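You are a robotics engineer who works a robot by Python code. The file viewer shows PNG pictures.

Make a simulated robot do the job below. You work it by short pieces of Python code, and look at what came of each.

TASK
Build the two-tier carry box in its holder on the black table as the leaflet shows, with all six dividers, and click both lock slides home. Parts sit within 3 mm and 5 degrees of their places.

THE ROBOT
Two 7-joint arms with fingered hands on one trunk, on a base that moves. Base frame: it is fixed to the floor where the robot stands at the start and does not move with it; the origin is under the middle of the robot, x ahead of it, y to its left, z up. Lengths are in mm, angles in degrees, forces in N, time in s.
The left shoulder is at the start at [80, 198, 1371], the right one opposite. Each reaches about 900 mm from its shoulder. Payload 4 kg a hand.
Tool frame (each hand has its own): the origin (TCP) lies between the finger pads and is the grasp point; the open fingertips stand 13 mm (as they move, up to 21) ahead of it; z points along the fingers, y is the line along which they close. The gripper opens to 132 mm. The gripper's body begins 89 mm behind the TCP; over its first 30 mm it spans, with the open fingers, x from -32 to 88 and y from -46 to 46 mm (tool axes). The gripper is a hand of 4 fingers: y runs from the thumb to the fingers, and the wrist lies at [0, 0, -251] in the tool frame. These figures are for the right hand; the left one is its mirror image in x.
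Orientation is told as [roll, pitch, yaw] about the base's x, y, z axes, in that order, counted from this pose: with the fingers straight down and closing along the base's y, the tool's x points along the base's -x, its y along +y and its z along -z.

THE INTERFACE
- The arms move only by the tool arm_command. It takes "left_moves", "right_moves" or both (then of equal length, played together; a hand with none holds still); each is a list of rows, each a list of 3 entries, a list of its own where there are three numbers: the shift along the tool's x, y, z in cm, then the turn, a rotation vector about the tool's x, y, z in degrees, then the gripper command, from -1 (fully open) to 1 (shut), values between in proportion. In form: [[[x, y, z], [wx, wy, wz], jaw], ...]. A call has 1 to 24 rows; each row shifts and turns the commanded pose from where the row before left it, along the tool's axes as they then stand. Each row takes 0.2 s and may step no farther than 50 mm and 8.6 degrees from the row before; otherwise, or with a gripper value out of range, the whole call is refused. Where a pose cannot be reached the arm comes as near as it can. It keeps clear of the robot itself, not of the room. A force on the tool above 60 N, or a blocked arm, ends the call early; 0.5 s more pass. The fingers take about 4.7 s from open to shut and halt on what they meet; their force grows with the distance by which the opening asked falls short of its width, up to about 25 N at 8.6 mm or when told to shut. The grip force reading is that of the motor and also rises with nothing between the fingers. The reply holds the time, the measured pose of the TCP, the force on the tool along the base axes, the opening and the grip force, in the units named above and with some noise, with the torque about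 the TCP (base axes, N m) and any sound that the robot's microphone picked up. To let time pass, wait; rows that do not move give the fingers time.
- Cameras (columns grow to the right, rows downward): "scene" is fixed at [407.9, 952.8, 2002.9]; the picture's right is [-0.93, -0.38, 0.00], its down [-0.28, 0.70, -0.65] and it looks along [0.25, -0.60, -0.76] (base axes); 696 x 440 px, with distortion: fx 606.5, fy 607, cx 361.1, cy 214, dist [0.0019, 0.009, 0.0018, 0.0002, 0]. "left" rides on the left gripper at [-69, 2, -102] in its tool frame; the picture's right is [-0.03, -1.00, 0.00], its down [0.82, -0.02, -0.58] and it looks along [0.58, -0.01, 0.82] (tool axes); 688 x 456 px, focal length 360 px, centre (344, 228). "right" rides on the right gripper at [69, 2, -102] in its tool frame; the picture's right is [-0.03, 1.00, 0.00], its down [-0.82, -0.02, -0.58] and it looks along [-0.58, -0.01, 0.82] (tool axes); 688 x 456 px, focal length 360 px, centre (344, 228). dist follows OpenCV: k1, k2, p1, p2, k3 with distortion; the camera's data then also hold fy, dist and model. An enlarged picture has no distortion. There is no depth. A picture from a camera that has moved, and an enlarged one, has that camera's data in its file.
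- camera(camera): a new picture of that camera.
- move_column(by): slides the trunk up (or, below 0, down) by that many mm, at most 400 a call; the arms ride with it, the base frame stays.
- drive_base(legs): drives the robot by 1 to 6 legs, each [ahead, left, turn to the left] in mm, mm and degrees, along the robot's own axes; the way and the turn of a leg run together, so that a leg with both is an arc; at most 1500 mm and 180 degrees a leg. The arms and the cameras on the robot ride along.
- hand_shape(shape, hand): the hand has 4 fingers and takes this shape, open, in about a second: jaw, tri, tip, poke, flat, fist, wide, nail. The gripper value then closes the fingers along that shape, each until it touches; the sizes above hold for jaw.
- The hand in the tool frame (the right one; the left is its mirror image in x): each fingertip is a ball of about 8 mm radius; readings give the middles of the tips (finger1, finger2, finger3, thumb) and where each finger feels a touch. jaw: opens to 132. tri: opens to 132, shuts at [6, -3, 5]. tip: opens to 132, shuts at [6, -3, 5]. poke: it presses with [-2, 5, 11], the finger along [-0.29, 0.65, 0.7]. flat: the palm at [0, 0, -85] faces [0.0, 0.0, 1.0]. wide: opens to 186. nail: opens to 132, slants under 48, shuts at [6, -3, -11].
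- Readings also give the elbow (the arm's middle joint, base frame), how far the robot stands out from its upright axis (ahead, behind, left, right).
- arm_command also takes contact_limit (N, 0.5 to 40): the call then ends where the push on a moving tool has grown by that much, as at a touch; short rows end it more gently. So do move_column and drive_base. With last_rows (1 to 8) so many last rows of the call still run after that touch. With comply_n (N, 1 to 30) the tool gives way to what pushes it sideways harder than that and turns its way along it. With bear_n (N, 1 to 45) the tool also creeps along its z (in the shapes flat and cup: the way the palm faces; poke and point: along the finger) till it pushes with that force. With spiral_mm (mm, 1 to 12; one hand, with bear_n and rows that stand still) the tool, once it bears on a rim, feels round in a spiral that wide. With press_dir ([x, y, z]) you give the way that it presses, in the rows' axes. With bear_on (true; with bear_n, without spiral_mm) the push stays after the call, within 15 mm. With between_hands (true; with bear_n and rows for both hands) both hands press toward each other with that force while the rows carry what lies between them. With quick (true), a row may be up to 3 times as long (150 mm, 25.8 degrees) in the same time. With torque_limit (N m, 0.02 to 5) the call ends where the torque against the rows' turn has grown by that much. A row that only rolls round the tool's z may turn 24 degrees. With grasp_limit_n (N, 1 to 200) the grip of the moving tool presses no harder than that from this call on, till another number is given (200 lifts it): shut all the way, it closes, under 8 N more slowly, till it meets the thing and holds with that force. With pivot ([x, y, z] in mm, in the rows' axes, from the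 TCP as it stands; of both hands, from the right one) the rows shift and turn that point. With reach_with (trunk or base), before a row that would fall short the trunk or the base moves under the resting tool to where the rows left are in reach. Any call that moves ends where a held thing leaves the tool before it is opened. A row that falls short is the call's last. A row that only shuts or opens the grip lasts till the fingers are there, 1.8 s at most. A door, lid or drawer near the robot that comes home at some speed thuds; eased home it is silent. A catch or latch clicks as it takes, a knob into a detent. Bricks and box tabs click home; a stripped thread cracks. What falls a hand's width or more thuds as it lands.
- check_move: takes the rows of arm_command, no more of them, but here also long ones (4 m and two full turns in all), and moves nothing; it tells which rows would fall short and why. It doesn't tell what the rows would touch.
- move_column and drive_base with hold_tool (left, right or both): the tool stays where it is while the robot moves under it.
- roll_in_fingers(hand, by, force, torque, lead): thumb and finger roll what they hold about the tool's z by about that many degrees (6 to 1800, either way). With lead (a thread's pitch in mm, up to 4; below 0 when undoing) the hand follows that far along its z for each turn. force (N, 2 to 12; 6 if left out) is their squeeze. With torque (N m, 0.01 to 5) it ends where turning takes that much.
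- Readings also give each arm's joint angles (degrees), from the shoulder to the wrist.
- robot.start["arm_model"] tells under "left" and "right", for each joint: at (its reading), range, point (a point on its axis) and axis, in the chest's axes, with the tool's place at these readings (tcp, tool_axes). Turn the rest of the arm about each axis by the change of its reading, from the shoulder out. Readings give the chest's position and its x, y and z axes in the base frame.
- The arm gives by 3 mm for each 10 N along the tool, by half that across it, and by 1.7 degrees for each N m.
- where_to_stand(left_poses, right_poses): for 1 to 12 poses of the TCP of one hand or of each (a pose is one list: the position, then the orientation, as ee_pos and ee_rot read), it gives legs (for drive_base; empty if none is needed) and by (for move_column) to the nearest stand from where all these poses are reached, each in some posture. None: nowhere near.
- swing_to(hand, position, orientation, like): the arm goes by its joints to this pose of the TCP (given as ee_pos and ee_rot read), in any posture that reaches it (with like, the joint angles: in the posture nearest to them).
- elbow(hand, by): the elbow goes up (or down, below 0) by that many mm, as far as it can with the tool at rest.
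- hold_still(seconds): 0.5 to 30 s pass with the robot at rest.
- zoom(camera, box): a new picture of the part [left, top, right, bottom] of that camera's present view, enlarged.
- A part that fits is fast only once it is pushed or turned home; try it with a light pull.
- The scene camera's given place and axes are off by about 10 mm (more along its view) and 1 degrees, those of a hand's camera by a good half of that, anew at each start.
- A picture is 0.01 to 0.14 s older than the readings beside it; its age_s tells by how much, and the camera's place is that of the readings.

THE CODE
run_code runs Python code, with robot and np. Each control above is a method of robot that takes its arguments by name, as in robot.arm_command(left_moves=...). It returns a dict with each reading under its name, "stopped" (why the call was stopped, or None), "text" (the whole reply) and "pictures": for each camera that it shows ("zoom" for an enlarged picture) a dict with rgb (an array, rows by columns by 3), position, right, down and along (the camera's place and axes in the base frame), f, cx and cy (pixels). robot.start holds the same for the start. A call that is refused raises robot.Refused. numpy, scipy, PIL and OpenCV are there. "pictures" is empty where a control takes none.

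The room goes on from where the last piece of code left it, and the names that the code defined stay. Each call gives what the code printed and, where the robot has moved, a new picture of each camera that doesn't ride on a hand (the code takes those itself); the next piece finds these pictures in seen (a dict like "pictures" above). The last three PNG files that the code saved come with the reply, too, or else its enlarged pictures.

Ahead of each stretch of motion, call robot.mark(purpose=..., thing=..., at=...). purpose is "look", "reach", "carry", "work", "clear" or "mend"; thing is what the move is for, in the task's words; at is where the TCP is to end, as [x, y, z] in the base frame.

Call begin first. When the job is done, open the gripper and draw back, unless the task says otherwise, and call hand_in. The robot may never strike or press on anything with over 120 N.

Request:
begin()

```text
The code runs in /workdir/runs/start0.
time: 0.0
left_ee_pos: [511.1, 158.4, 986.2]
left_ee_rot: [0.0, -0.1, 0.0]
left_force: [-0.8, 0.1, -0.8]
left_wrist_torque: [0.02, -0.02, 0.0]
left_opening: 131.7
left_finger_force: 0.1
left_shape: jaw
left_fingertips: [[-16.4, 74.1, 5.1], [18.0, 74.3, 5.2], [18.0, -73.9, 4.6], [-18.5, -73.0, 5.0]]
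left_joint angles: [-5.2, -3.4, 55.3, 66.1, 106.5, 163.1, -158.2]
left_elbow: [223.8, 181.8, 1124.1]
right_ee_pos: [386.2, -250.5, 987.1]
right_ee_rot: [0.0, 0.0, 0.0]
right_force: [-0.6, -0.4, 0.1]
right_wrist_torque: [-0.03, -0.02, -0.01]
right_opening: 132.1
right_finger_force: 0.0
right_shape: jaw
right_fingertips: [[17.8, 74.5, 5.3], [-18.6, 73.9, 5.0], [-17.7, -74.2, 4.9], [18.2, -74.0, 5.5]]
right_joint angles: [9.8, -39.4, 75.6, 82.0, 105.8, 163.9, 6.0]
right_elbow: [101.4, -199.7, 1128.5]
trunk travel left (down, up): [-781.0, 59.0]
robot x, y, heading: [-0.5, 1.8, 0.3]
stands out: [606.0, 275.0, 275.0, 333.0]
chest position: [2.7, -0.1, 1371.7]
chest axes: [[1.0, 0.0, -0.0017], [0.0, 1.0, 0.0002], [0.0017, -0.0002, 1.0]]
at 0 s; pictures: scene
```

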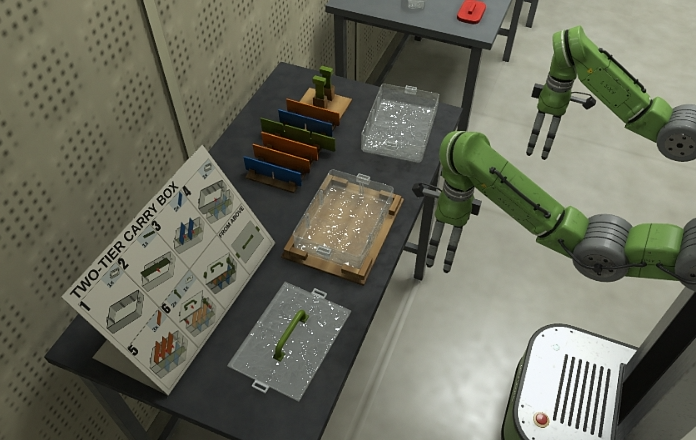

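```python
from PIL import Image
import cv2, json
def save(p,name,scale=1):
    im=Image.fromarray(p['rgb'] if isinstance(p,dict) else p)
    if scale!=1: im=im.resize((int(im.width*scale),int(im.height*scale)),Image.LANCZOS)
    im.save(name)
print({k:(v if k not in('pictures','text') else None) for k,v in robot.start.items()})
p=robot.start['pictures']['scene']; print({k:v for k,v in p.items() if k!='rgb'})
z=robot.zoom(camera='scene',box=[50,135,290,400])['pictures']['zoom']
print({k:v for k,v in z.items() if k!='rgb'}, z['rgb'].shape)
save(z,'leaf.png',2)
```

```text
{'stopped': None, 'text': None, 'time': 0.0, 'left_ee_pos': [511.1, 158.4, 986.2], 'left_ee_rot': [0.0, -0.1, 0.0], 'left_force': [-0.8, 0.1, -0.8], 'left_wrist_torque': [0.02, -0.02, 0.0], 'left_opening': 131.7, 'left_finger_force': 0.1, 'left_shape': 'jaw', 'left_fingertips': [[-16.4, 74.1, 5.1], [18.0, 74.3, 5.2], [18.0, -73.9, 4.6], [-18.5, -73.0, 5.0]], 'left_joint angles': [-5.2, -3.4, 55.3, 66.1, 106.5, 163.1, -158.2], 'left_elbow': [223.8, 181.8, 1124.1], 'right_ee_pos': [386.2, -250.5, 987.1], 'right_ee_rot': [0.0, 0.0, 0.0], 'right_force': [-0.6, -0.4, 0.1], 'right_wrist_torque': [-0.03, -0.02, -0.01], 'right_opening': 132.1, 'right_finger_force': 0.0, 'right_shape': 'jaw', 'right_fingertips': [[17.8, 74.5, 5.3], [-18.6, 73.9, 5.0], [-17.7, -74.2, 4.9], [18.2, -74.0, 5.5]], 'right_joint angles': [9.8, -39.4, 75.6, 82.0, 105.8, 163.9, 6.0], 'right_elbow': [101.4, -199.7, 1128.5], 'trunk travel left (down, up)': [-781.0, 59.0], 'robot x, y, heading': [-0.5, 1.8, 0.3], 'stands out': [606.0, 275.0, 275.0, 333.0], 'chest position': [2.7, -0.1, 1371.7], 'chest axes': [[1.0, 0.0, -0.0017], [0.0, 1.0, 0.0002], [0.0017, -0.0002, 1.0]], 'pictures': None, 'arm_model': {'left': {'at': [-5.23, -3.45, 55.26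, 66.1, 106.52, 163.11, -158.24], 'range': [[-107.0, 107.0], [-66.0, 124.0], [-26.0, 95.0], [2.0, 147.0], [-164.0, 164.0], [-164.0, 164.0], [-172.0, 172.0]], 'point': [[77.4, 197.8, 100.3], [77.6, 197.8, 0.2], [67.9, 198.7, -167.4], [221.6, 184.6, -242.7], [324.3, 175.2, -228.6], [506.7, 158.5, -131.2], [506.9, 158.5, -201.2]], 'axis': [[-0.0017, 0.0002, 1.0], [-0.0911, -0.9958, 0.0], [-0.0911, -0.9958, 0.0], [-0.0911, -0.9958, 0.0], [-0.8792, 0.0804, -0.4697], [-0.8056, 0.321, 0.498], [-0.0027, 0.0002, 1.0]], 'slides': [False, False, False, False, False, False, False], 'tcp': [507.4, 158.5, -382.5], 'tool_axes': [[-1.0, -0.0001, -0.0026], [-0.0001, 1.0, -0.0002], [0.0027, -0.0002, -1.0]]}, 'right': {'at': [9.8, -39.43, 75.56, 81.96, 105.83, 163.87, 6.03], 'range': [[-107.0, 107.0], [-66.0, 124.0], [-26.0, 95.0], [2.0, 147.0], [-164.0, 164.0], [-164.0, 164.0], [-172.0, 172.0]], 'point': [[77.4, -197.3, 100.4], [77.6, -197.3, 0.3], [-27.3, -179.2, -129.6], [99.2, -201.0, -243.8], [200.8, -218.5, -229.4], [381.0, -249.6, -131.3], [381.2, -249.6, -201.3]], 'axis': [[0.0017, -0.0002, -1.0], [-0.1701, -0.9854, -0.0001], [-0.1701, -0.9854, -0.0001], [-0.1701, -0.9854, -0.0001], [0.8685, -0.15, 0.4725], [0.8625, 0.0908, -0.4978], [0.0027, -0.0002, -1.0]], 'slides': [False, False, False, False, False, False, False], 'tcp': [381.6, -249.7, -382.7], 'tool_axes': [[-1.0, 0.0001, -0.0027], [0.0001, 1.0, -0.0002], [0.0027, -0.0002, -1.0]]}}}
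{'position': array([ 407.9,  952.8, 2002.9]), 'right': array([-0.9267, -0.3757,  0.    ]), 'down': array([-0.2848,  0.7023, -0.6525]), 'along': array([ 0.2452, -0.6047, -0.7578]), 'f': 606.5, 'cx': 361.1, 'cy': 214.0, 'fy': 607.0, 'dist': array([0.0019, 0.009 , 0.0018, 0.0002, 0.    ]), 'model': 'radial', 'age_s': 0.037}
{'position': array([ 407.9,  952.8, 2002.9]), 'right': array([-0.9267, -0.3757,  0.    ]), 'down': array([-0.2848,  0.7023, -0.6525]), 'along': array([ 0.2452, -0.6047, -0.7578]), 'f': 1009.6, 'cx': 603.6, 'cy': 131.7, 'age_s': 0.037} (441, 696, 3)
at 0 s; pictures: leaf.png
```

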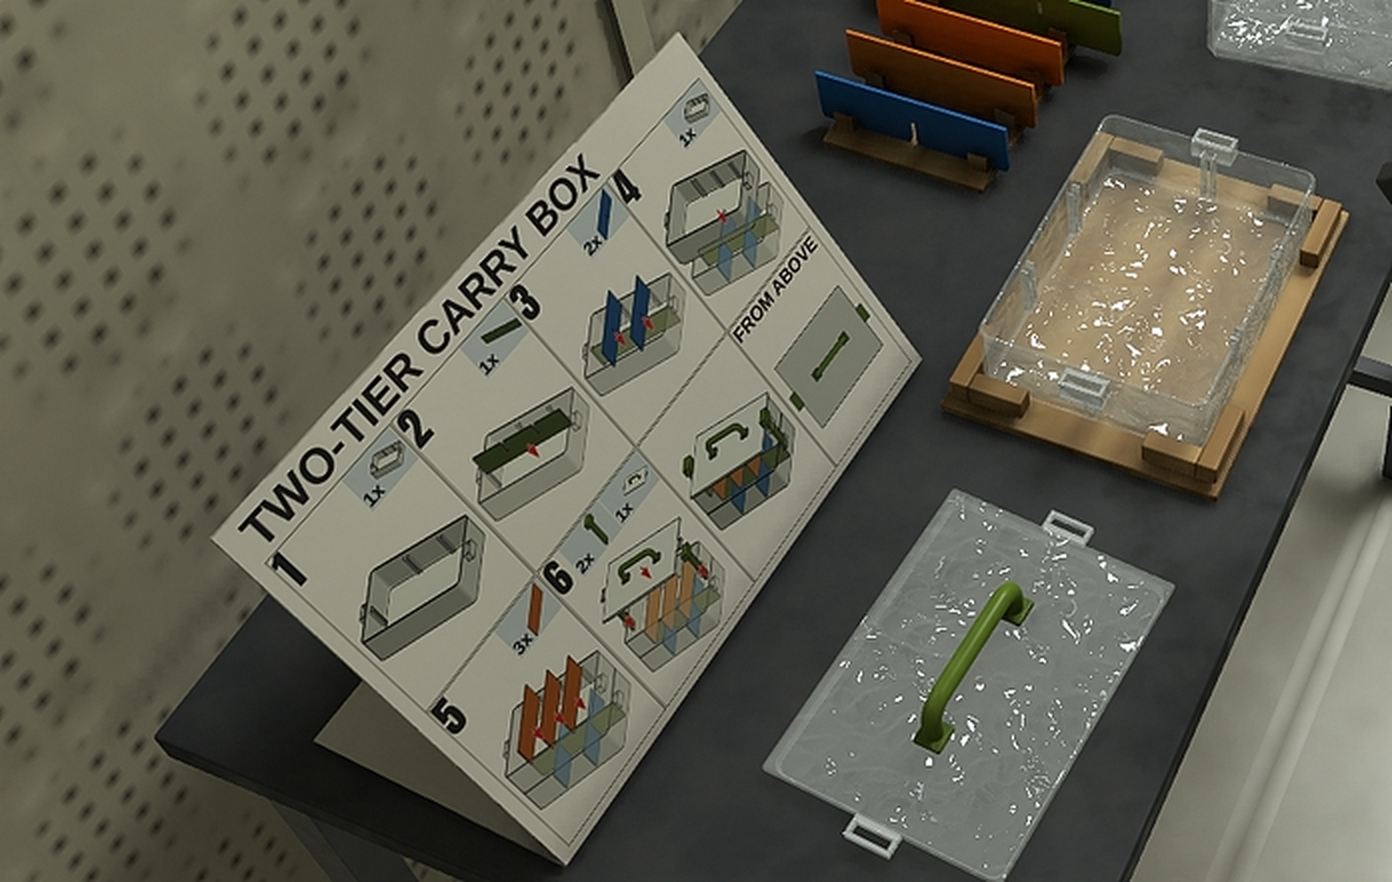

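```python
def mosaic(cam,box,S=6):
    base=robot.camera(camera=cam)['pictures'][cam]
    H,W=base['rgb'].shape[:2]
    w,h=W/S,H/S
    x0,y0,x1,y1=box
    F=base['f']*S
    cx=(base['cx']-x0)*S; cy=(base['cy']-y0)*S
    OW,OH=int((x1-x0)*S),int((y1-y0)*S)
    acc=np.zeros((OH,OW,3),np.float32); wt=np.zeros((OH,OW),np.float32)
    nx=max(1,int(np.ceil((x1-x0-6)/(w-6)))); ny=max(1,int(np.ceil((y1-y0-6)/(h-6))))
    for xa in np.linspace(x0,x1-w,nx):
        for ya in np.linspace(y0,y1-h,ny):
            xa=min(max(xa,0),W-w); ya=min(max(ya,0),H-h)
            z=robot.zoom(camera=cam,box=[float(xa),float(ya),float(xa+w),float(ya+h)])['pictures']['zoom']
            s=F/z['f']
            M=np.array([[s,0,cx-s*z['cx']],[0,s,cy-s*z['cy']]])
            hh,ww=z['rgb'].shape[:2]
            m=np.minimum(np.minimum(np.arange(ww)+1,ww-np.arange(ww))[None,:],np.minimum(np.arange(hh)+1,hh-np.arange(hh))[:,None]).astype(np.float32)
            a=cv2.warpAffine(z['rgb'].astype(np.float32),M,(OW,OH),borderMode=cv2.BORDER_REPLICATE); mm=cv2.warpAffine(m,M,(OW,OH))
            acc+=a*mm[...,None]; wt+=mm
    rgb=(acc/np.maximum(wt,1e-6)[...,None]).astype(np.uint8)
    return dict(rgb=rgb,position=z['position'],right=z['right'],down=z['down'],along=z['along'],f=F,cx=cx,cy=cy)
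M0=mosaic('scene',[40,50,470,440])
print(M0['rgb'].shape,M0['f'],M0['cx'],M0['cy'])
save(M0,'M0.png')
# leaflet corners from leaf.png (2x of zoom)
zz=dict(f=1009.6,cx=603.6,cy=131.7)
c=np.array([[212,540],[680,33],[921,358],[567,863]])/2
c=(c-[zz['cx'],zz['cy']])/zz['f']*M0['f']+[M0['cx'],M0['cy']]
Hh=cv2.getPerspectiveTransform(c.astype(np.float32),np.float32([[0,0],[1800,0],[1800,1200],[0,1200]]))
L=cv2.warpPerspective(M0['rgb'],Hh,(1800,1200),flags=cv2.INTER_CUBIC)
save(L,'leafr.png')
```

```text
(2340, 2580, 3) 3639.0 1926.6000000000001 984.0
at 0 s; pictures: leafr.png
```

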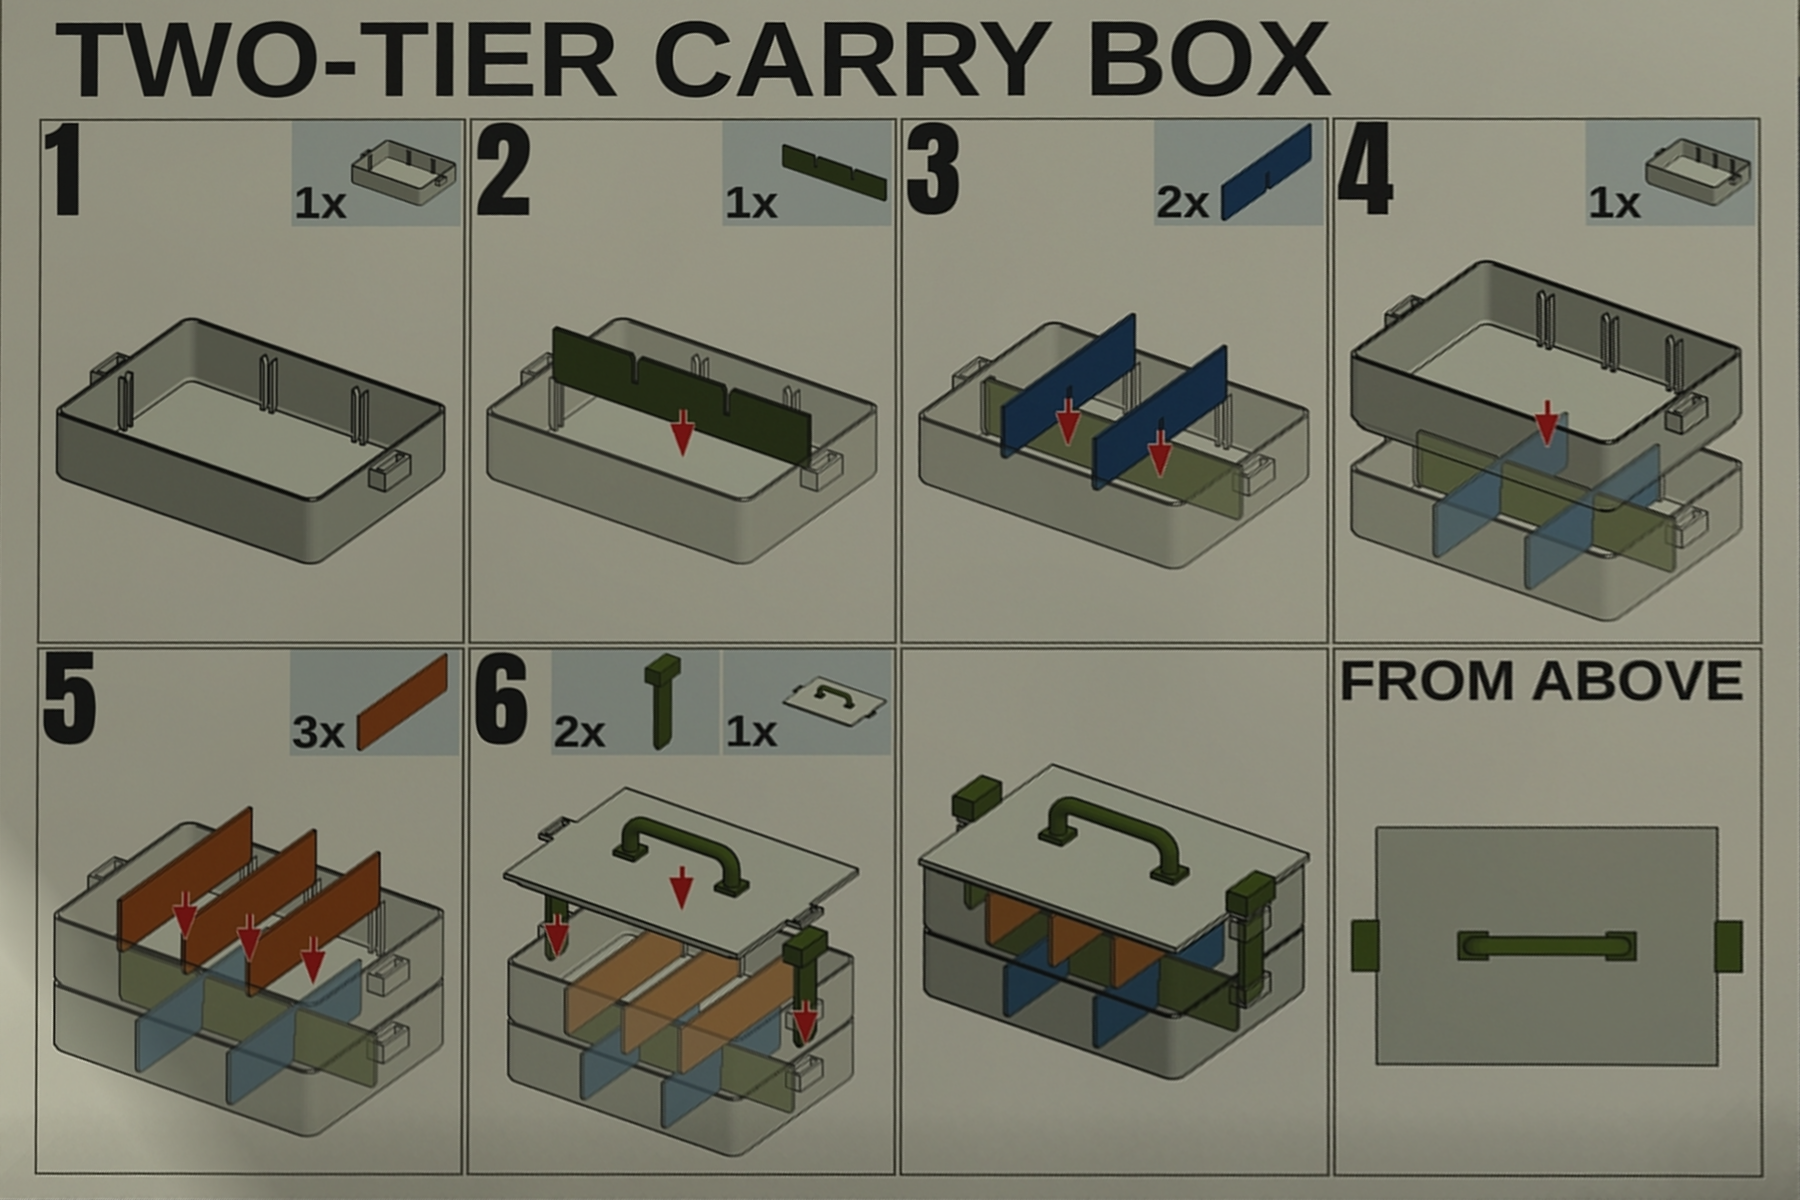

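```python
def crop(p,box,name,scale=1,grid=None):
    x0,y0,x1,y1=[int(v) for v in box]
    im=p['rgb'][y0:y1,x0:x1]
    im=cv2.resize(im,None,fx=scale,fy=scale,interpolation=cv2.INTER_CUBIC).copy()
    if grid:
        for x in range((x0//grid+1)*grid,x1,grid):
            X=int((x-x0+.5)*scale); cv2.line(im,(X,0),(X,10),(255,255,0),1); cv2.putText(im,str(x),(X+2,20),0,0.4,(255,255,0),1)
        for y in range((y0//grid+1)*grid,y1,grid):
            Y=int((y-y0+.5)*scale); cv2.line(im,(0,Y),(10,Y),(255,255,0),1); cv2.putText(im,str(y),(12,Y+4),0,0.4,(255,255,0),1)
    Image.fromarray(im).save(name)
crop(M0,[1150,50,1950,900],'a.png',1.6,100)
crop(M0,[1400,650,2250,1450],'b.png',1.6,100)
crop(M0,[1850,150,2450,750],'c.png',2,100)
```

```text
at 0 s; pictures: a.png, b.png, c.png
```

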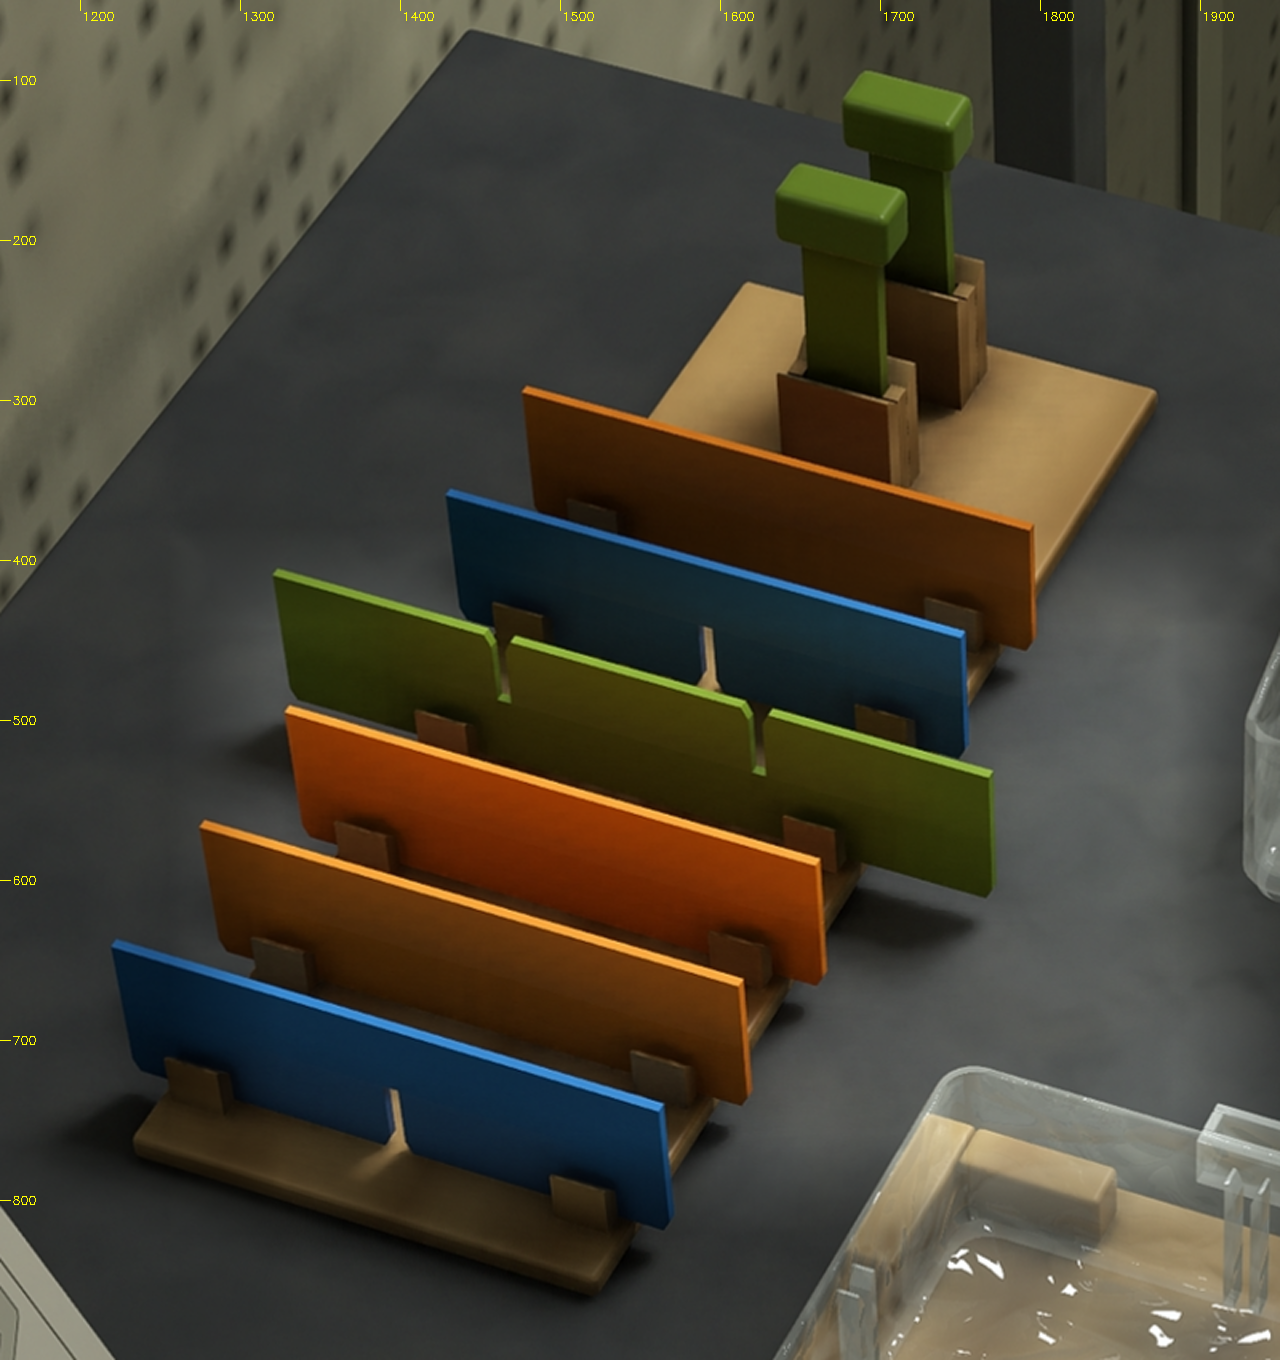

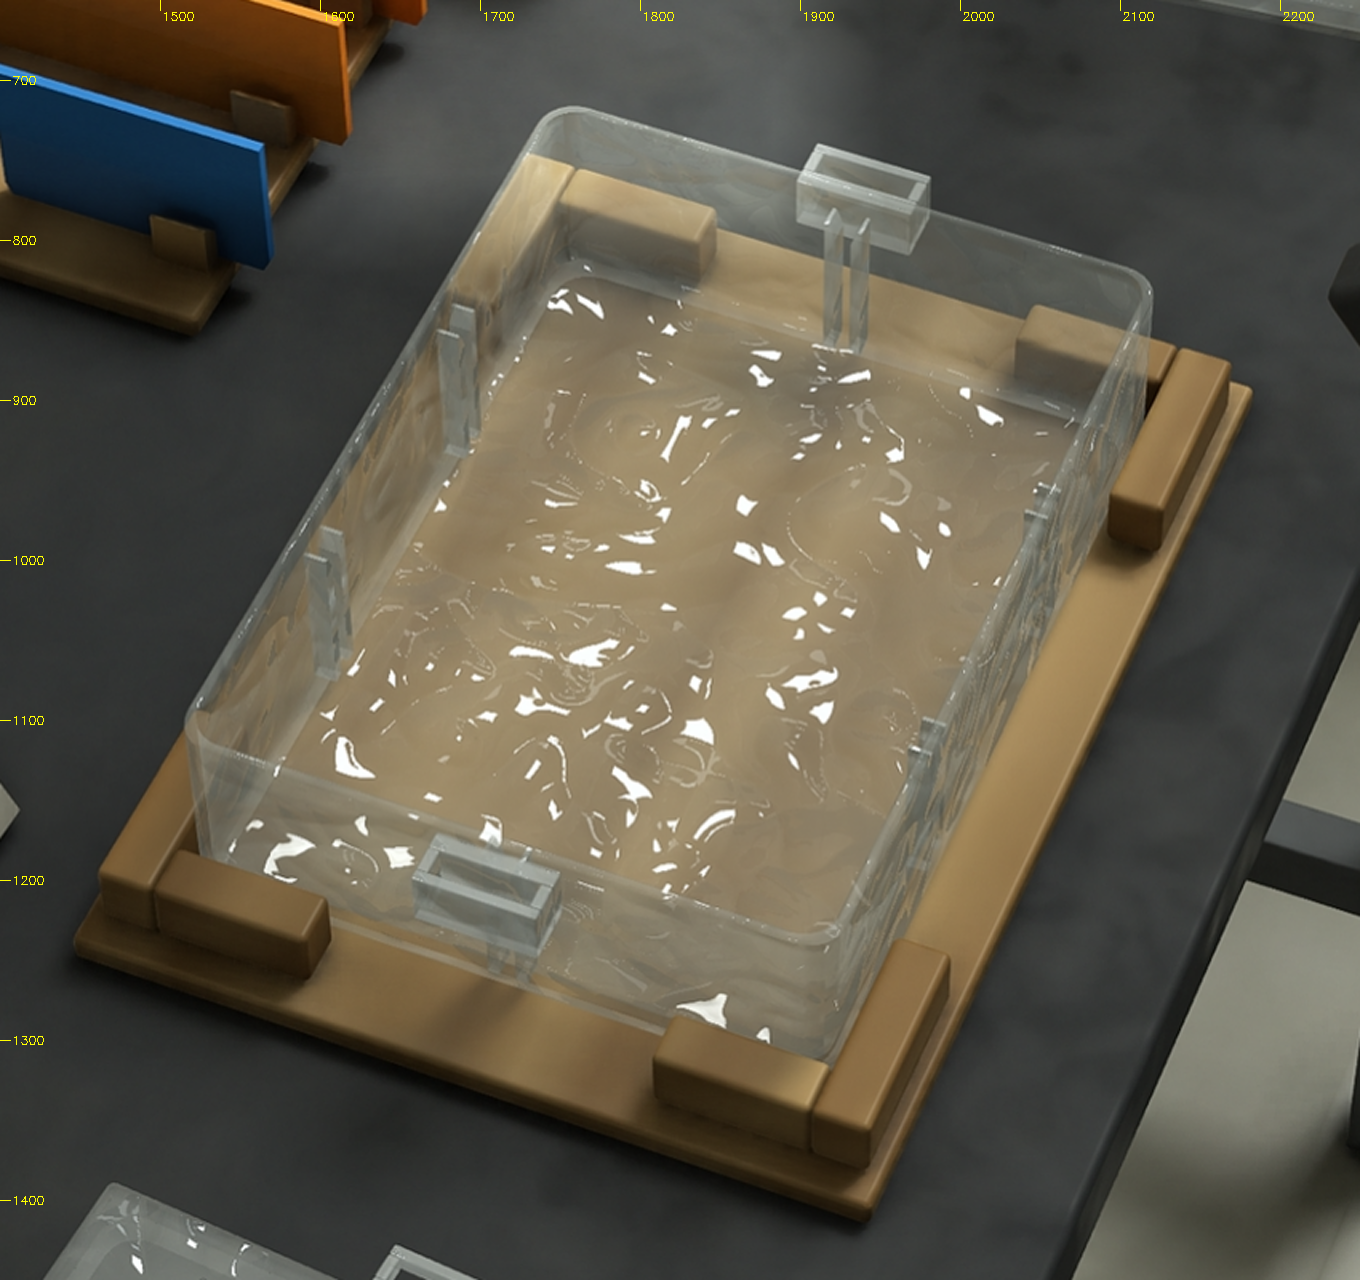

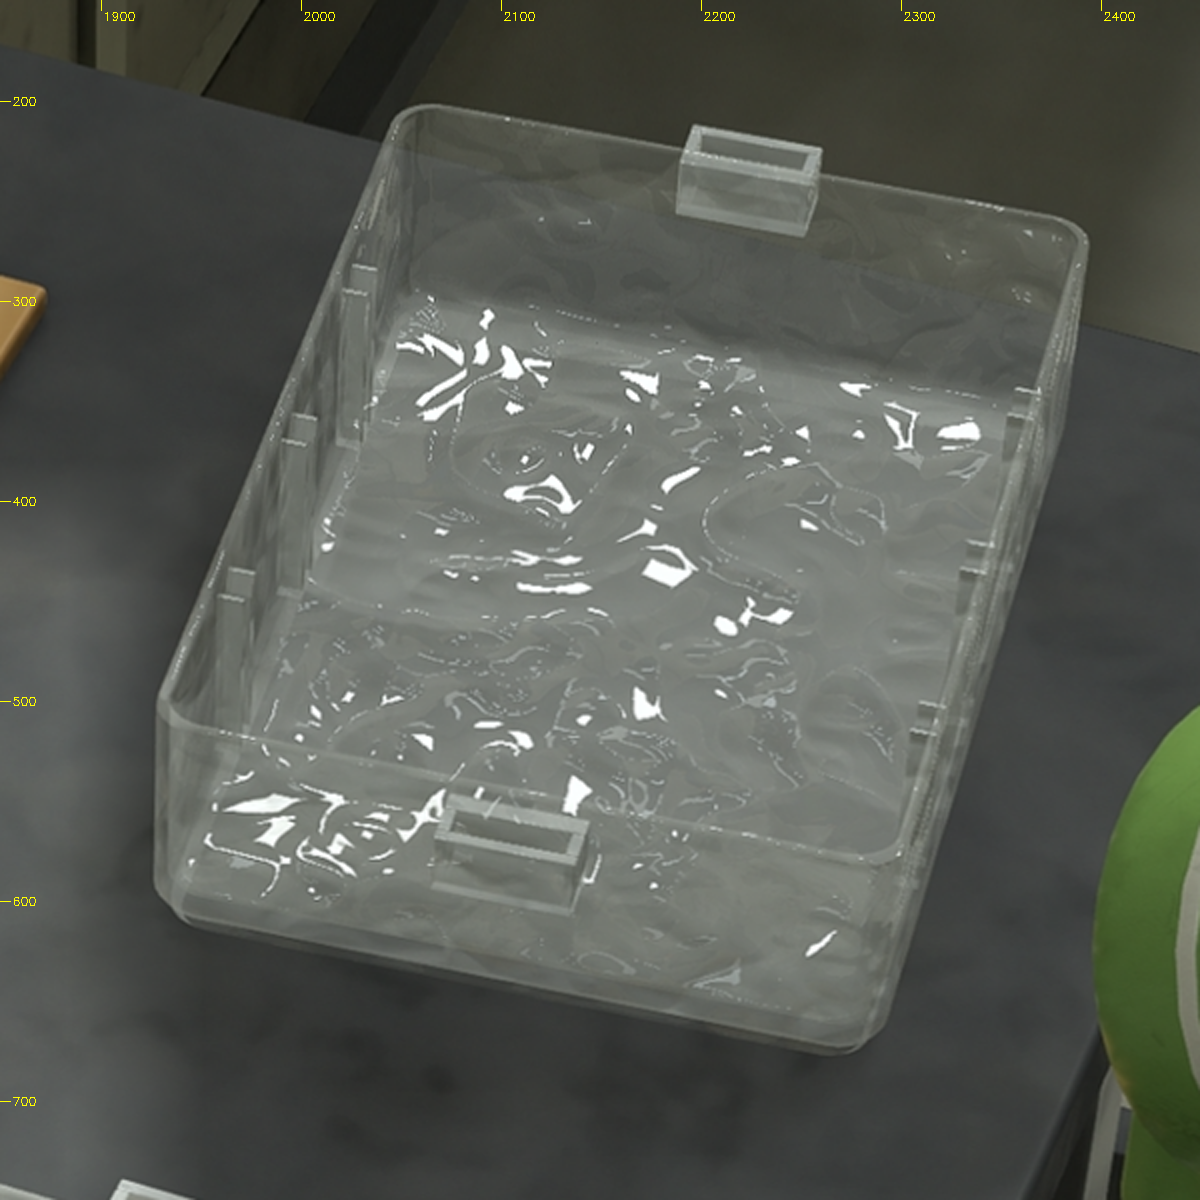

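```python
PL0=robot.camera(camera='left')['pictures']['left']; PR0=robot.camera(camera='right')['pictures']['right']
for p in (PL0,PR0): print({k:v for k,v in p.items() if k!='rgb'})
save(PL0,'a.png',1.5); save(PR0,'b.png',1.5)
crop(M0,[1050,1300,1950,2150],'c.png',1.5,100)
```

```text
{'position': array([ 579.5,  159.5, 1088.7]), 'right': array([ 2.560e-02, -9.997e-01,  3.000e-04]), 'down': array([-0.8162, -0.0207,  0.5774]), 'along': array([-0.5772, -0.0151, -0.8165]), 'f': 360.0, 'cx': 344.0, 'cy': 228.0, 'age_s': 0.027}
{'position': array([ 315. , -247.9, 1087.8]), 'right': array([0.0242, 0.9997, 0.001 ]), 'down': array([ 0.8166, -0.0204,  0.5769]), 'along': array([ 0.5767, -0.0131, -0.8169]), 'f': 360.0, 'cx': 344.0, 'cy': 228.0, 'age_s': 0.052}
at 0 s; pictures: a.png, b.png, c.png
```

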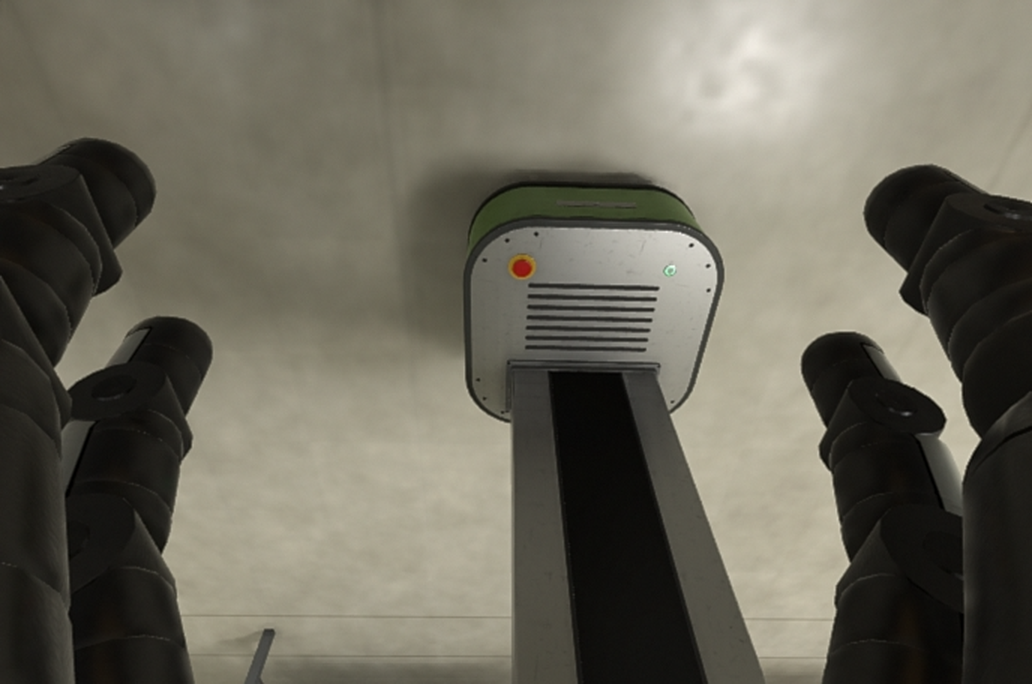

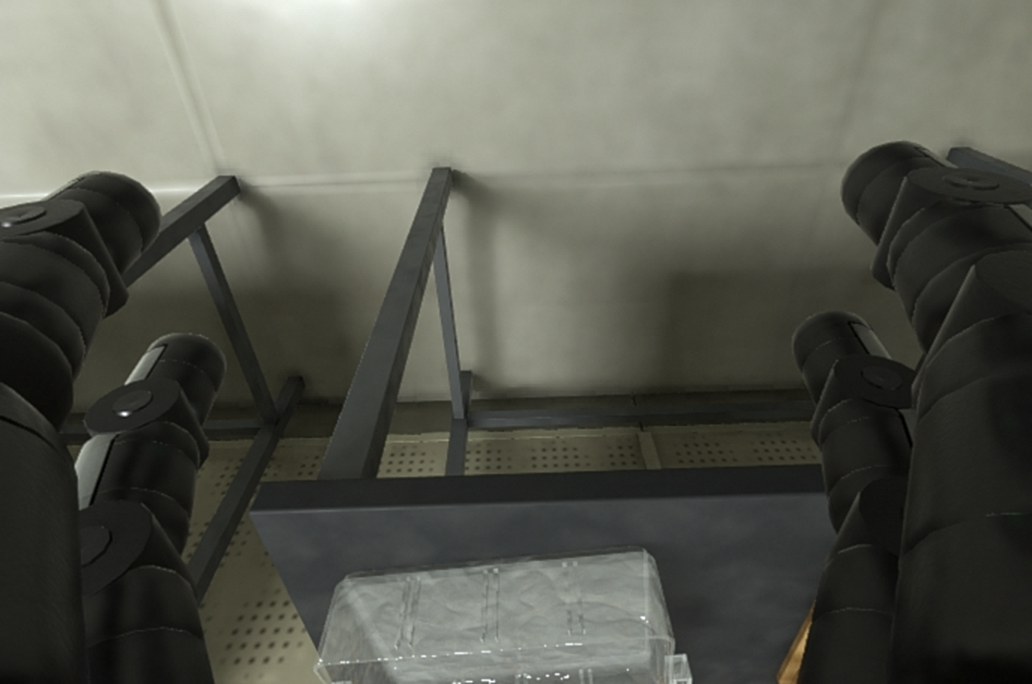

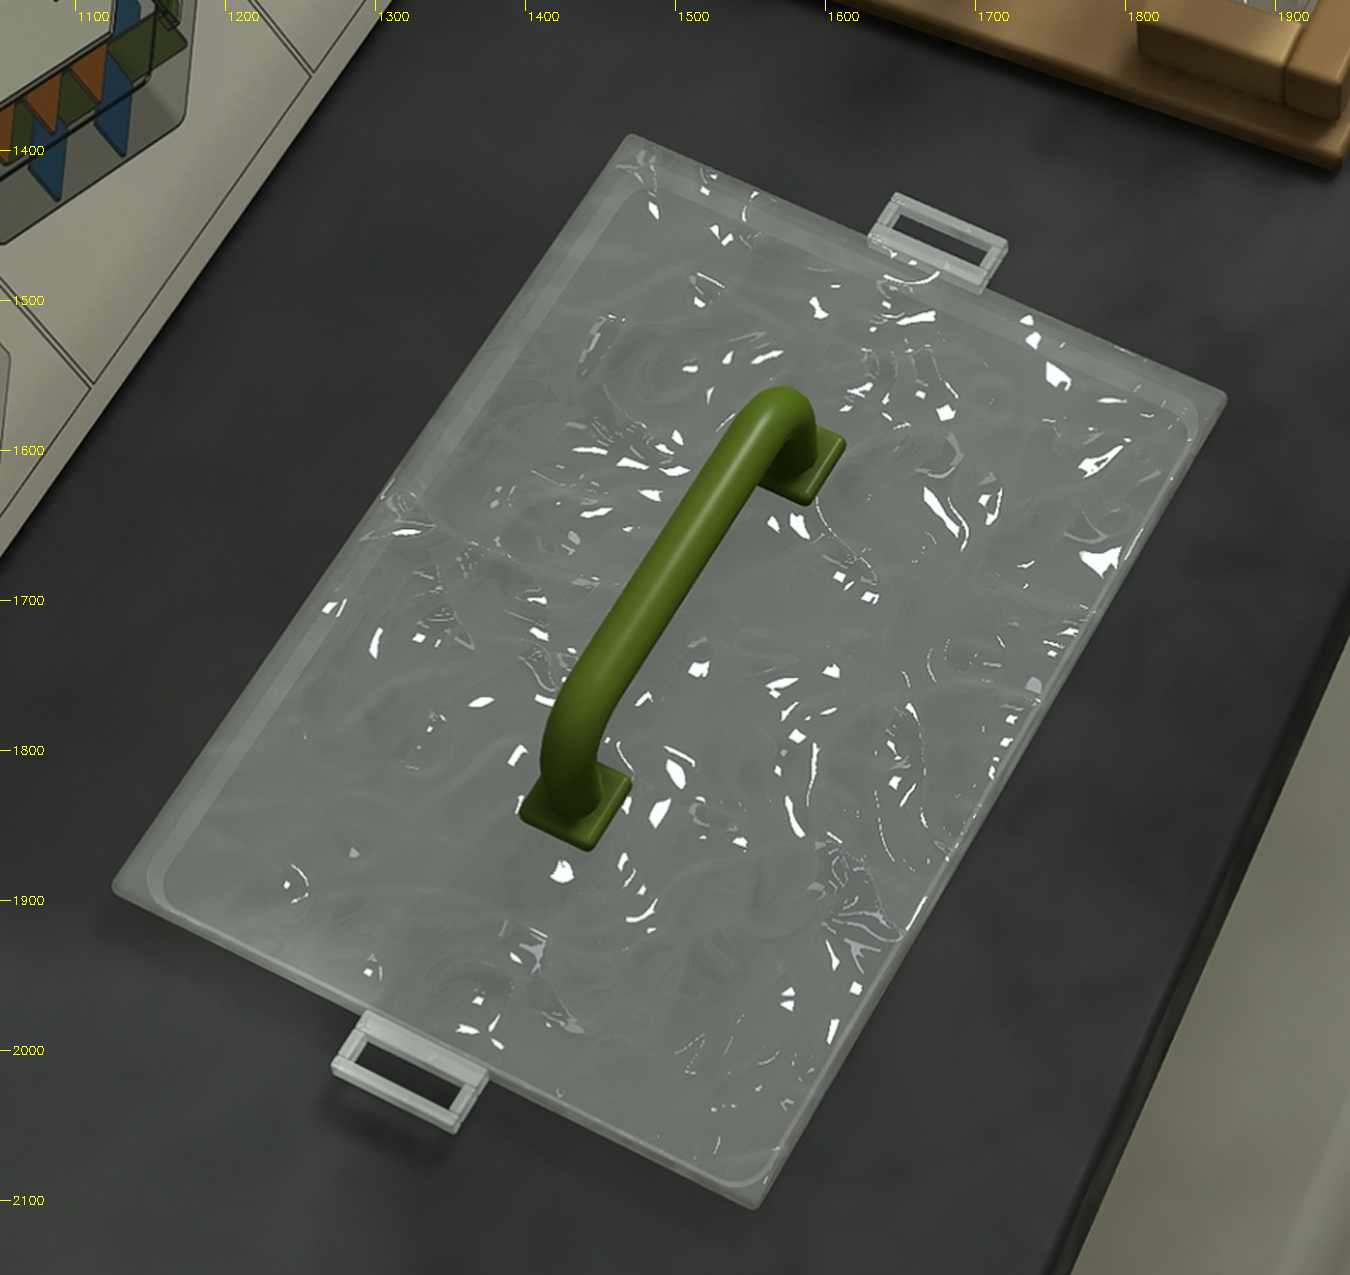

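```python
def ray(p,u,v):
    d=np.array(p['along'])+np.array(p['right'])*(u-p['cx'])/p['f']+np.array(p['down'])*(v-p['cy'])/p['f']
    return np.array(p['position'],float),d/np.linalg.norm(d)
def onz(p,u,v,z):
    o,d=ray(p,u,v); return o+d*(z-o[2])/d[2]
def proj(p,X):
    d=np.array(X,float)-p['position']; zc=d@p['along']
    return np.stack([p['cx']+p['f']*(d@p['right'])/zc,p['cy']+p['f']*(d@p['down'])/zc],-1)
def tri(obs):
    A=np.zeros((3,3));b=np.zeros(3)
    for p,u,v in obs:
        o,d=ray(p,u,v);P=np.eye(3)-np.outer(d,d);A+=P;b+=P@o
    X=np.linalg.solve(A,b)
    return X,[round(float(np.linalg.norm(np.cross(X-ray(p,u,v)[0],ray(p,u,v)[1]))),2) for p,u,v in obs]
np.set_printoptions(precision=2,suppress=True)
MS=mosaic('scene',[0,0,696,440])
MR0=mosaic('right',[0,0,688,456],3)
crop(MR0,[400,850,1800,1368],'a.png',1.2,100)
crop(MS,[2400,100,3700,1750],'b.png',0.9,100)
```

```text
at 0 s; pictures: a.png, b.png
```

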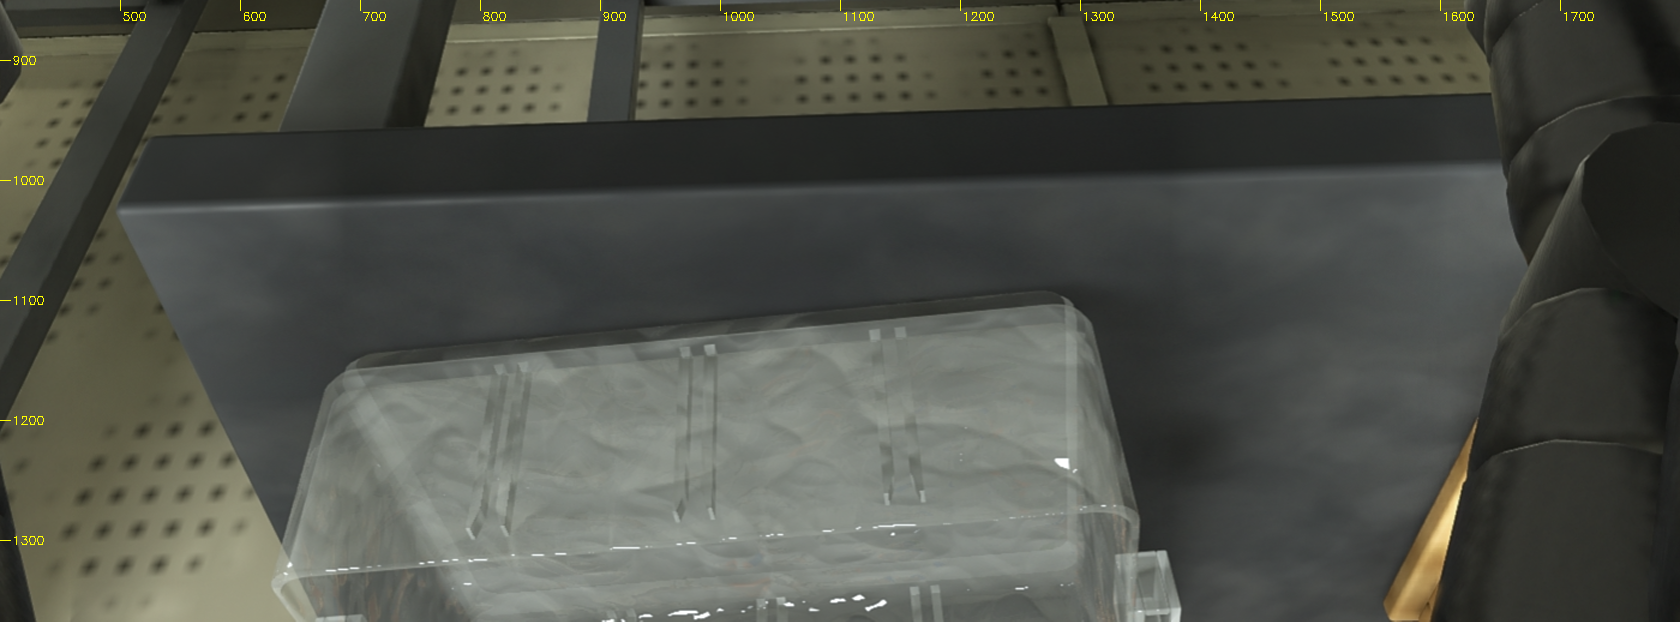

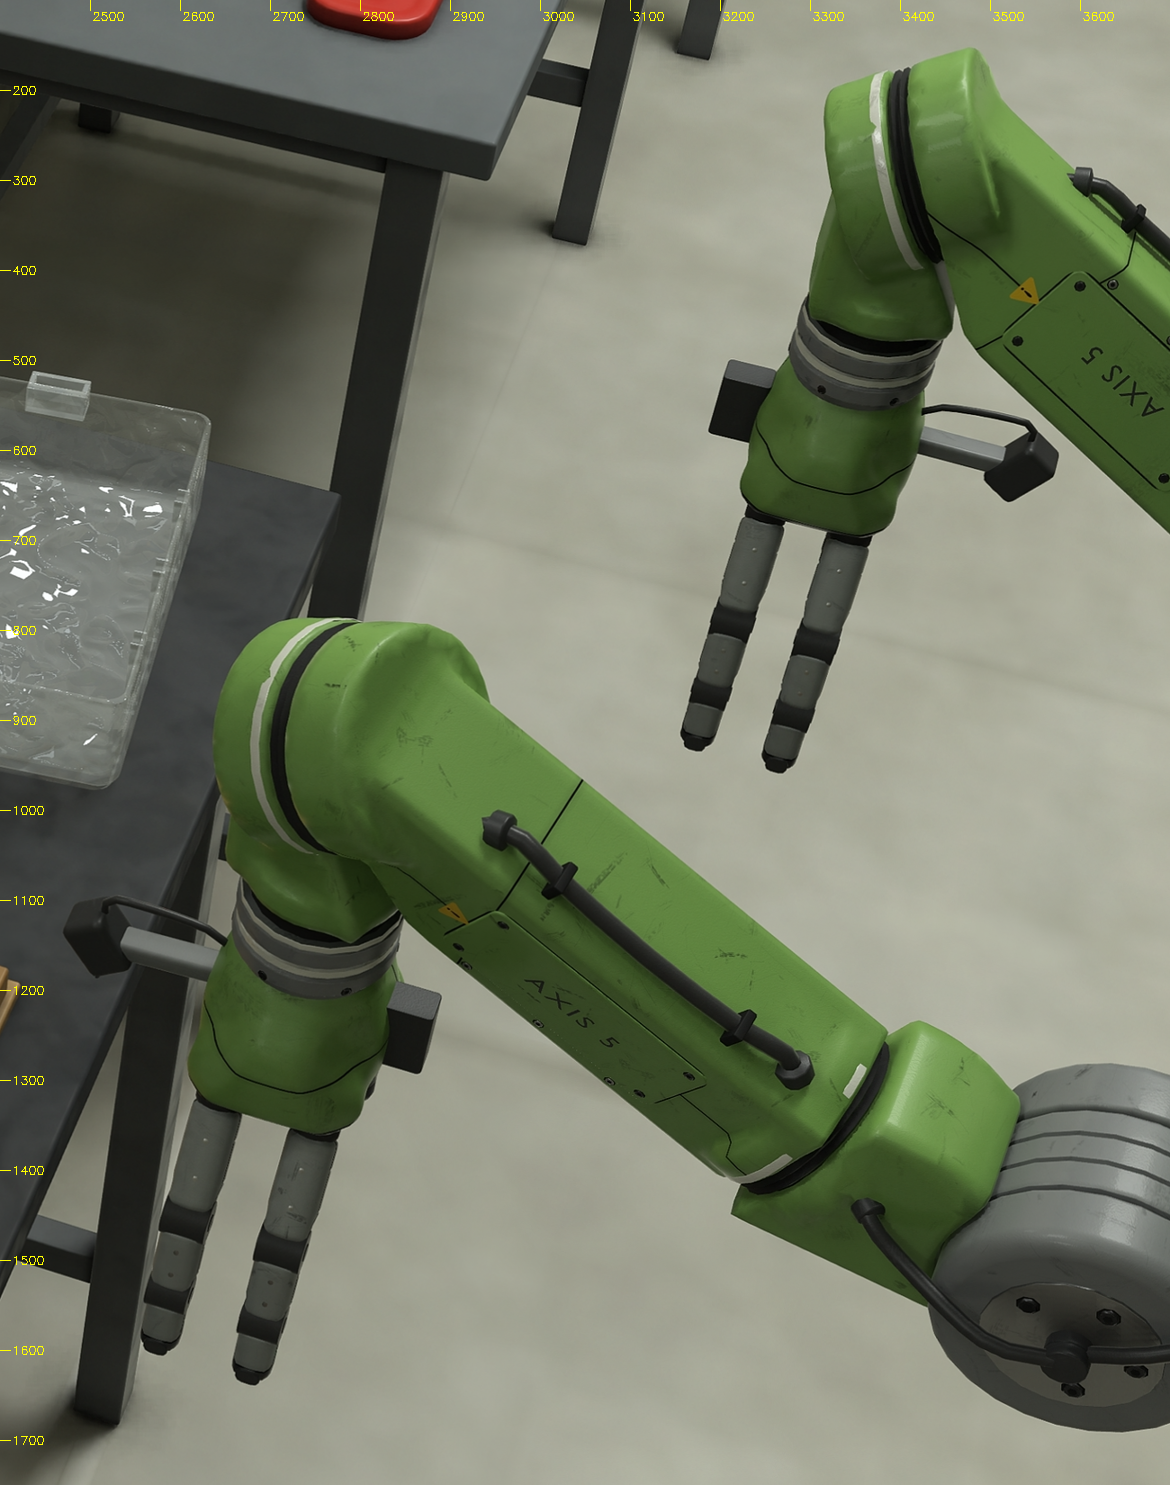

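```python
print(tri([(MS,2400+339/.9,100+494/.9),(MR0,400+118/1.2,850+211/1.2)]))
# fingertips check
for X,uv in (([511.1+16.4,158.4+74,981],(160,1335)),([511.1-18,158.4+74,981],(252,1366)),([386.2+18.6,-250.5+74,982],(697,735)),([386.2-17.8,-250.5+74,982],(779,756))):
    print(proj(MS,X),2400+uv[0]/.9,100+uv[1]/.9)
# table leg foot
print(onz(MS,2400+118/.9,100+1425/.9,0), onz(PR0,450/1.5,168/1.5,0))
def A(u,v): return (1150+u/1.6,50+v/1.6)
def B(u,v): return (1400+u/1.6,650+v/1.6)
def C(u,v): return (1850+u/2,150+v/2)
def D(u,v): return (1050+u/1.5,1300+v/1.5)
for zt in (780,):
  for n,uv,h in [('g1',A(277,572),60),('g2',A(992,773),60),('b1',A(115,943),60),('b2',A(663,1105),60),('o1',A(526,389),60),('o2',A(1032,526),60),('slide1',A(840,192),120),('slide2',A(906,98),120),
     ('loopR',B(866,174),60),('loopL',B(487,880),60),('hold1',B(78,940),8),('hold2',B(868,1205),8),('hold3',B(1250,390),8),('uloopR',C(752,152),60),('uloopL',C(513,830),60),
     ('lid1',D(630,135),8),('lid2',D(1227,395),8),('lid3',D(757,1205),8),('lid4',D(113,885),8)]:
    print(n,onz(M0,*uv,zt+h))
```

```text
(array([ 657.15, -465.99,  833.82]), [10.37, 10.37])
[2635.87 1656.29] 2577.777777777778 1583.3333333333333
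[2733.33 1687.8 ] 2680.0 1617.7777777777778
[3234.36  968.82] 3174.4444444444443 916.6666666666666
[3325.78  992.95] 3265.5555555555557 940.0
[ 700.39 -412.24    0.  ] [ 651.91 -387.51    0.  ]
g1 [1196.87 -208.73  840.  ]
g2 [ 958.24 -207.68  840.  ]
b1 [1162.5   -47.11  840.  ]
b2 [988.39 -47.45 840.  ]
o1 [1166.11 -316.27  840.  ]
o2 [ 991.94 -315.14  840.  ]
slide1 [1080.22 -373.58  900.  ]
slide2 [1081.17 -425.42  900.  ]
loopR [ 827.89 -100.32  840.  ]
loopL [823.82 164.32 840.  ]
hold1 [932.8  186.82 788.  ]
hold2 [711.79 186.4  788.  ]
hold3 [ 714.92 -109.41  788.  ]
uloopR [ 834.77 -509.32  840.  ]
uloopL [ 803.41 -246.67  840.  ]
lid1 [890.15 251.88 788.  ]
lid2 [710.73 266.39 788.  ]
lid3 [727.71 508.82 788.  ]
lid4 [907.38 494.53 788.  ]
at 0 s; pictures: none, as the robot has not moved
```

```python
from scipy.spatial.transform import Rotation as Rot
from scipy.optimize import least_squares
def adj(p,w,t):
    R=Rot.from_rotvec(np.radians(w)).as_matrix()
    q=dict(p); q['position']=np.array(p['position'])+t
    for k in('right','down','along'): q[k]=R@np.array(p[k])
    return q
ft=[([511.1+16.4,158.4+74,981],(160,1337)),([511.1-18,158.4+74,981],(252,1367)),([386.2+18.6,-250.5+74,982],(697,735)),([386.2-17.8,-250.5+74,982],(779,757))]
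def res(x):
    S=adj(MS,x[:3],x[3:6]); S0=adj(M0,x[:3],x[3:6]); Rr=adj(MR0,x[6:9],x[9:12]); r=[]
    for X,uv in ft: r+=list((proj(S,X)-[2400+uv[0]/.9,100+uv[1]/.9])/4)
    X,e=tri([(S,2400+339/.9,100+494/.9),(Rr,400+118/1.2,850+211/1.2)])
    o,d=ray(S,2400+339/.9,100+494/.9); r+=list(np.cross(X-o,d)/1)
    r+=list((onz(S,2400+118/.9,100+1425/.9,0)-onz(Rr,450*2,168*2,0))[:2]/8)
    r+=list(x[:3]/0.8)+list(x[3:6]/10)+list(x[6:9]/0.4)+list(x[9:12]/4)
    return r
s=least_squares(res,np.zeros(12));print(s.x,s.fun)
S=adj(MS,s.x[:3],s.x[3:6]); S0=adj(M0,s.x[:3],s.x[3:6]); Rr=adj(MR0,s.x[6:9],s.x[9:12])
Xc,_=tri([(S,2400+339/.9,100+494/.9),(Rr,400+118/1.2,850+211/1.2)]);print(Xc)
zt=Xc[2]
for n,uv,h in [('g1',A(277,572),58),('g2',A(992,773),58),('b1',A(115,943),58),('b2',A(663,1105),58),('o1',A(526,389),58),('o2',A(1032,526),58),('slide1',A(840,192),120),('slide2',A(906,98),120),
     ('loopR',B(866,174),56),('loopL',B(487,880),56),('hold1',B(78,940),8),('hold2',B(868,1205),8),('hold3',B(1250,390),8),('uloopR',C(752,152),50),('uloopL',C(513,830),50),
     ('lid1',D(630,135),8),('lid2',D(1227,395),8),('lid3',D(757,1205),8),('lid4',D(113,885),8)]:
    print(n,onz(S0,*uv,zt+h))
save(cv2.resize(MS['rgb'],None,fx=.4,fy=.4,interpolation=cv2.INTER_AREA),'a.png')
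```

```text
[ 0.16  0.98 -0.33 -4.12 15.08  0.24  0.03  0.01  0.04 -0.02  0.93 -1.56] [ 0.64  0.59 -0.91  0.07  0.29 -0.2  -0.03 -0.23  0.28  0.07 -0.03  0.25
 -0.22  0.21  1.22 -0.41 -0.41  1.51  0.02  0.07  0.03  0.11 -0.    0.23
 -0.39]
[ 625.01 -439.83  846.82]
g1 [1113.68 -114.78  904.82]
g2 [ 893.19 -116.27  904.82]
b1 [1083.15   35.08  904.82]
b2 [922.2   33.34 904.82]
o1 [1084.59 -214.98  904.82]
o2 [ 923.71 -215.98  904.82]
slide1 [1002.41 -262.23  966.82]
slide2 [1002.92 -310.11  966.82]
loopR [773.45 -19.16 902.82]
loopL [771.33 228.62 902.82]
hold1 [871.9  250.85 854.82]
hold2 [665.69 249.44 854.82]
hold3 [666.84 -27.81 854.82]
uloopR [ 779.32 -408.88  896.82]
uloopL [ 751.58 -162.46  896.82]
lid1 [832.62 311.54 854.82]
lid2 [665.19 324.48 854.82]
lid3 [682.55 552.1  854.82]
lid4 [850.23 538.78 854.82]
at 0 s; pictures: a.png
```

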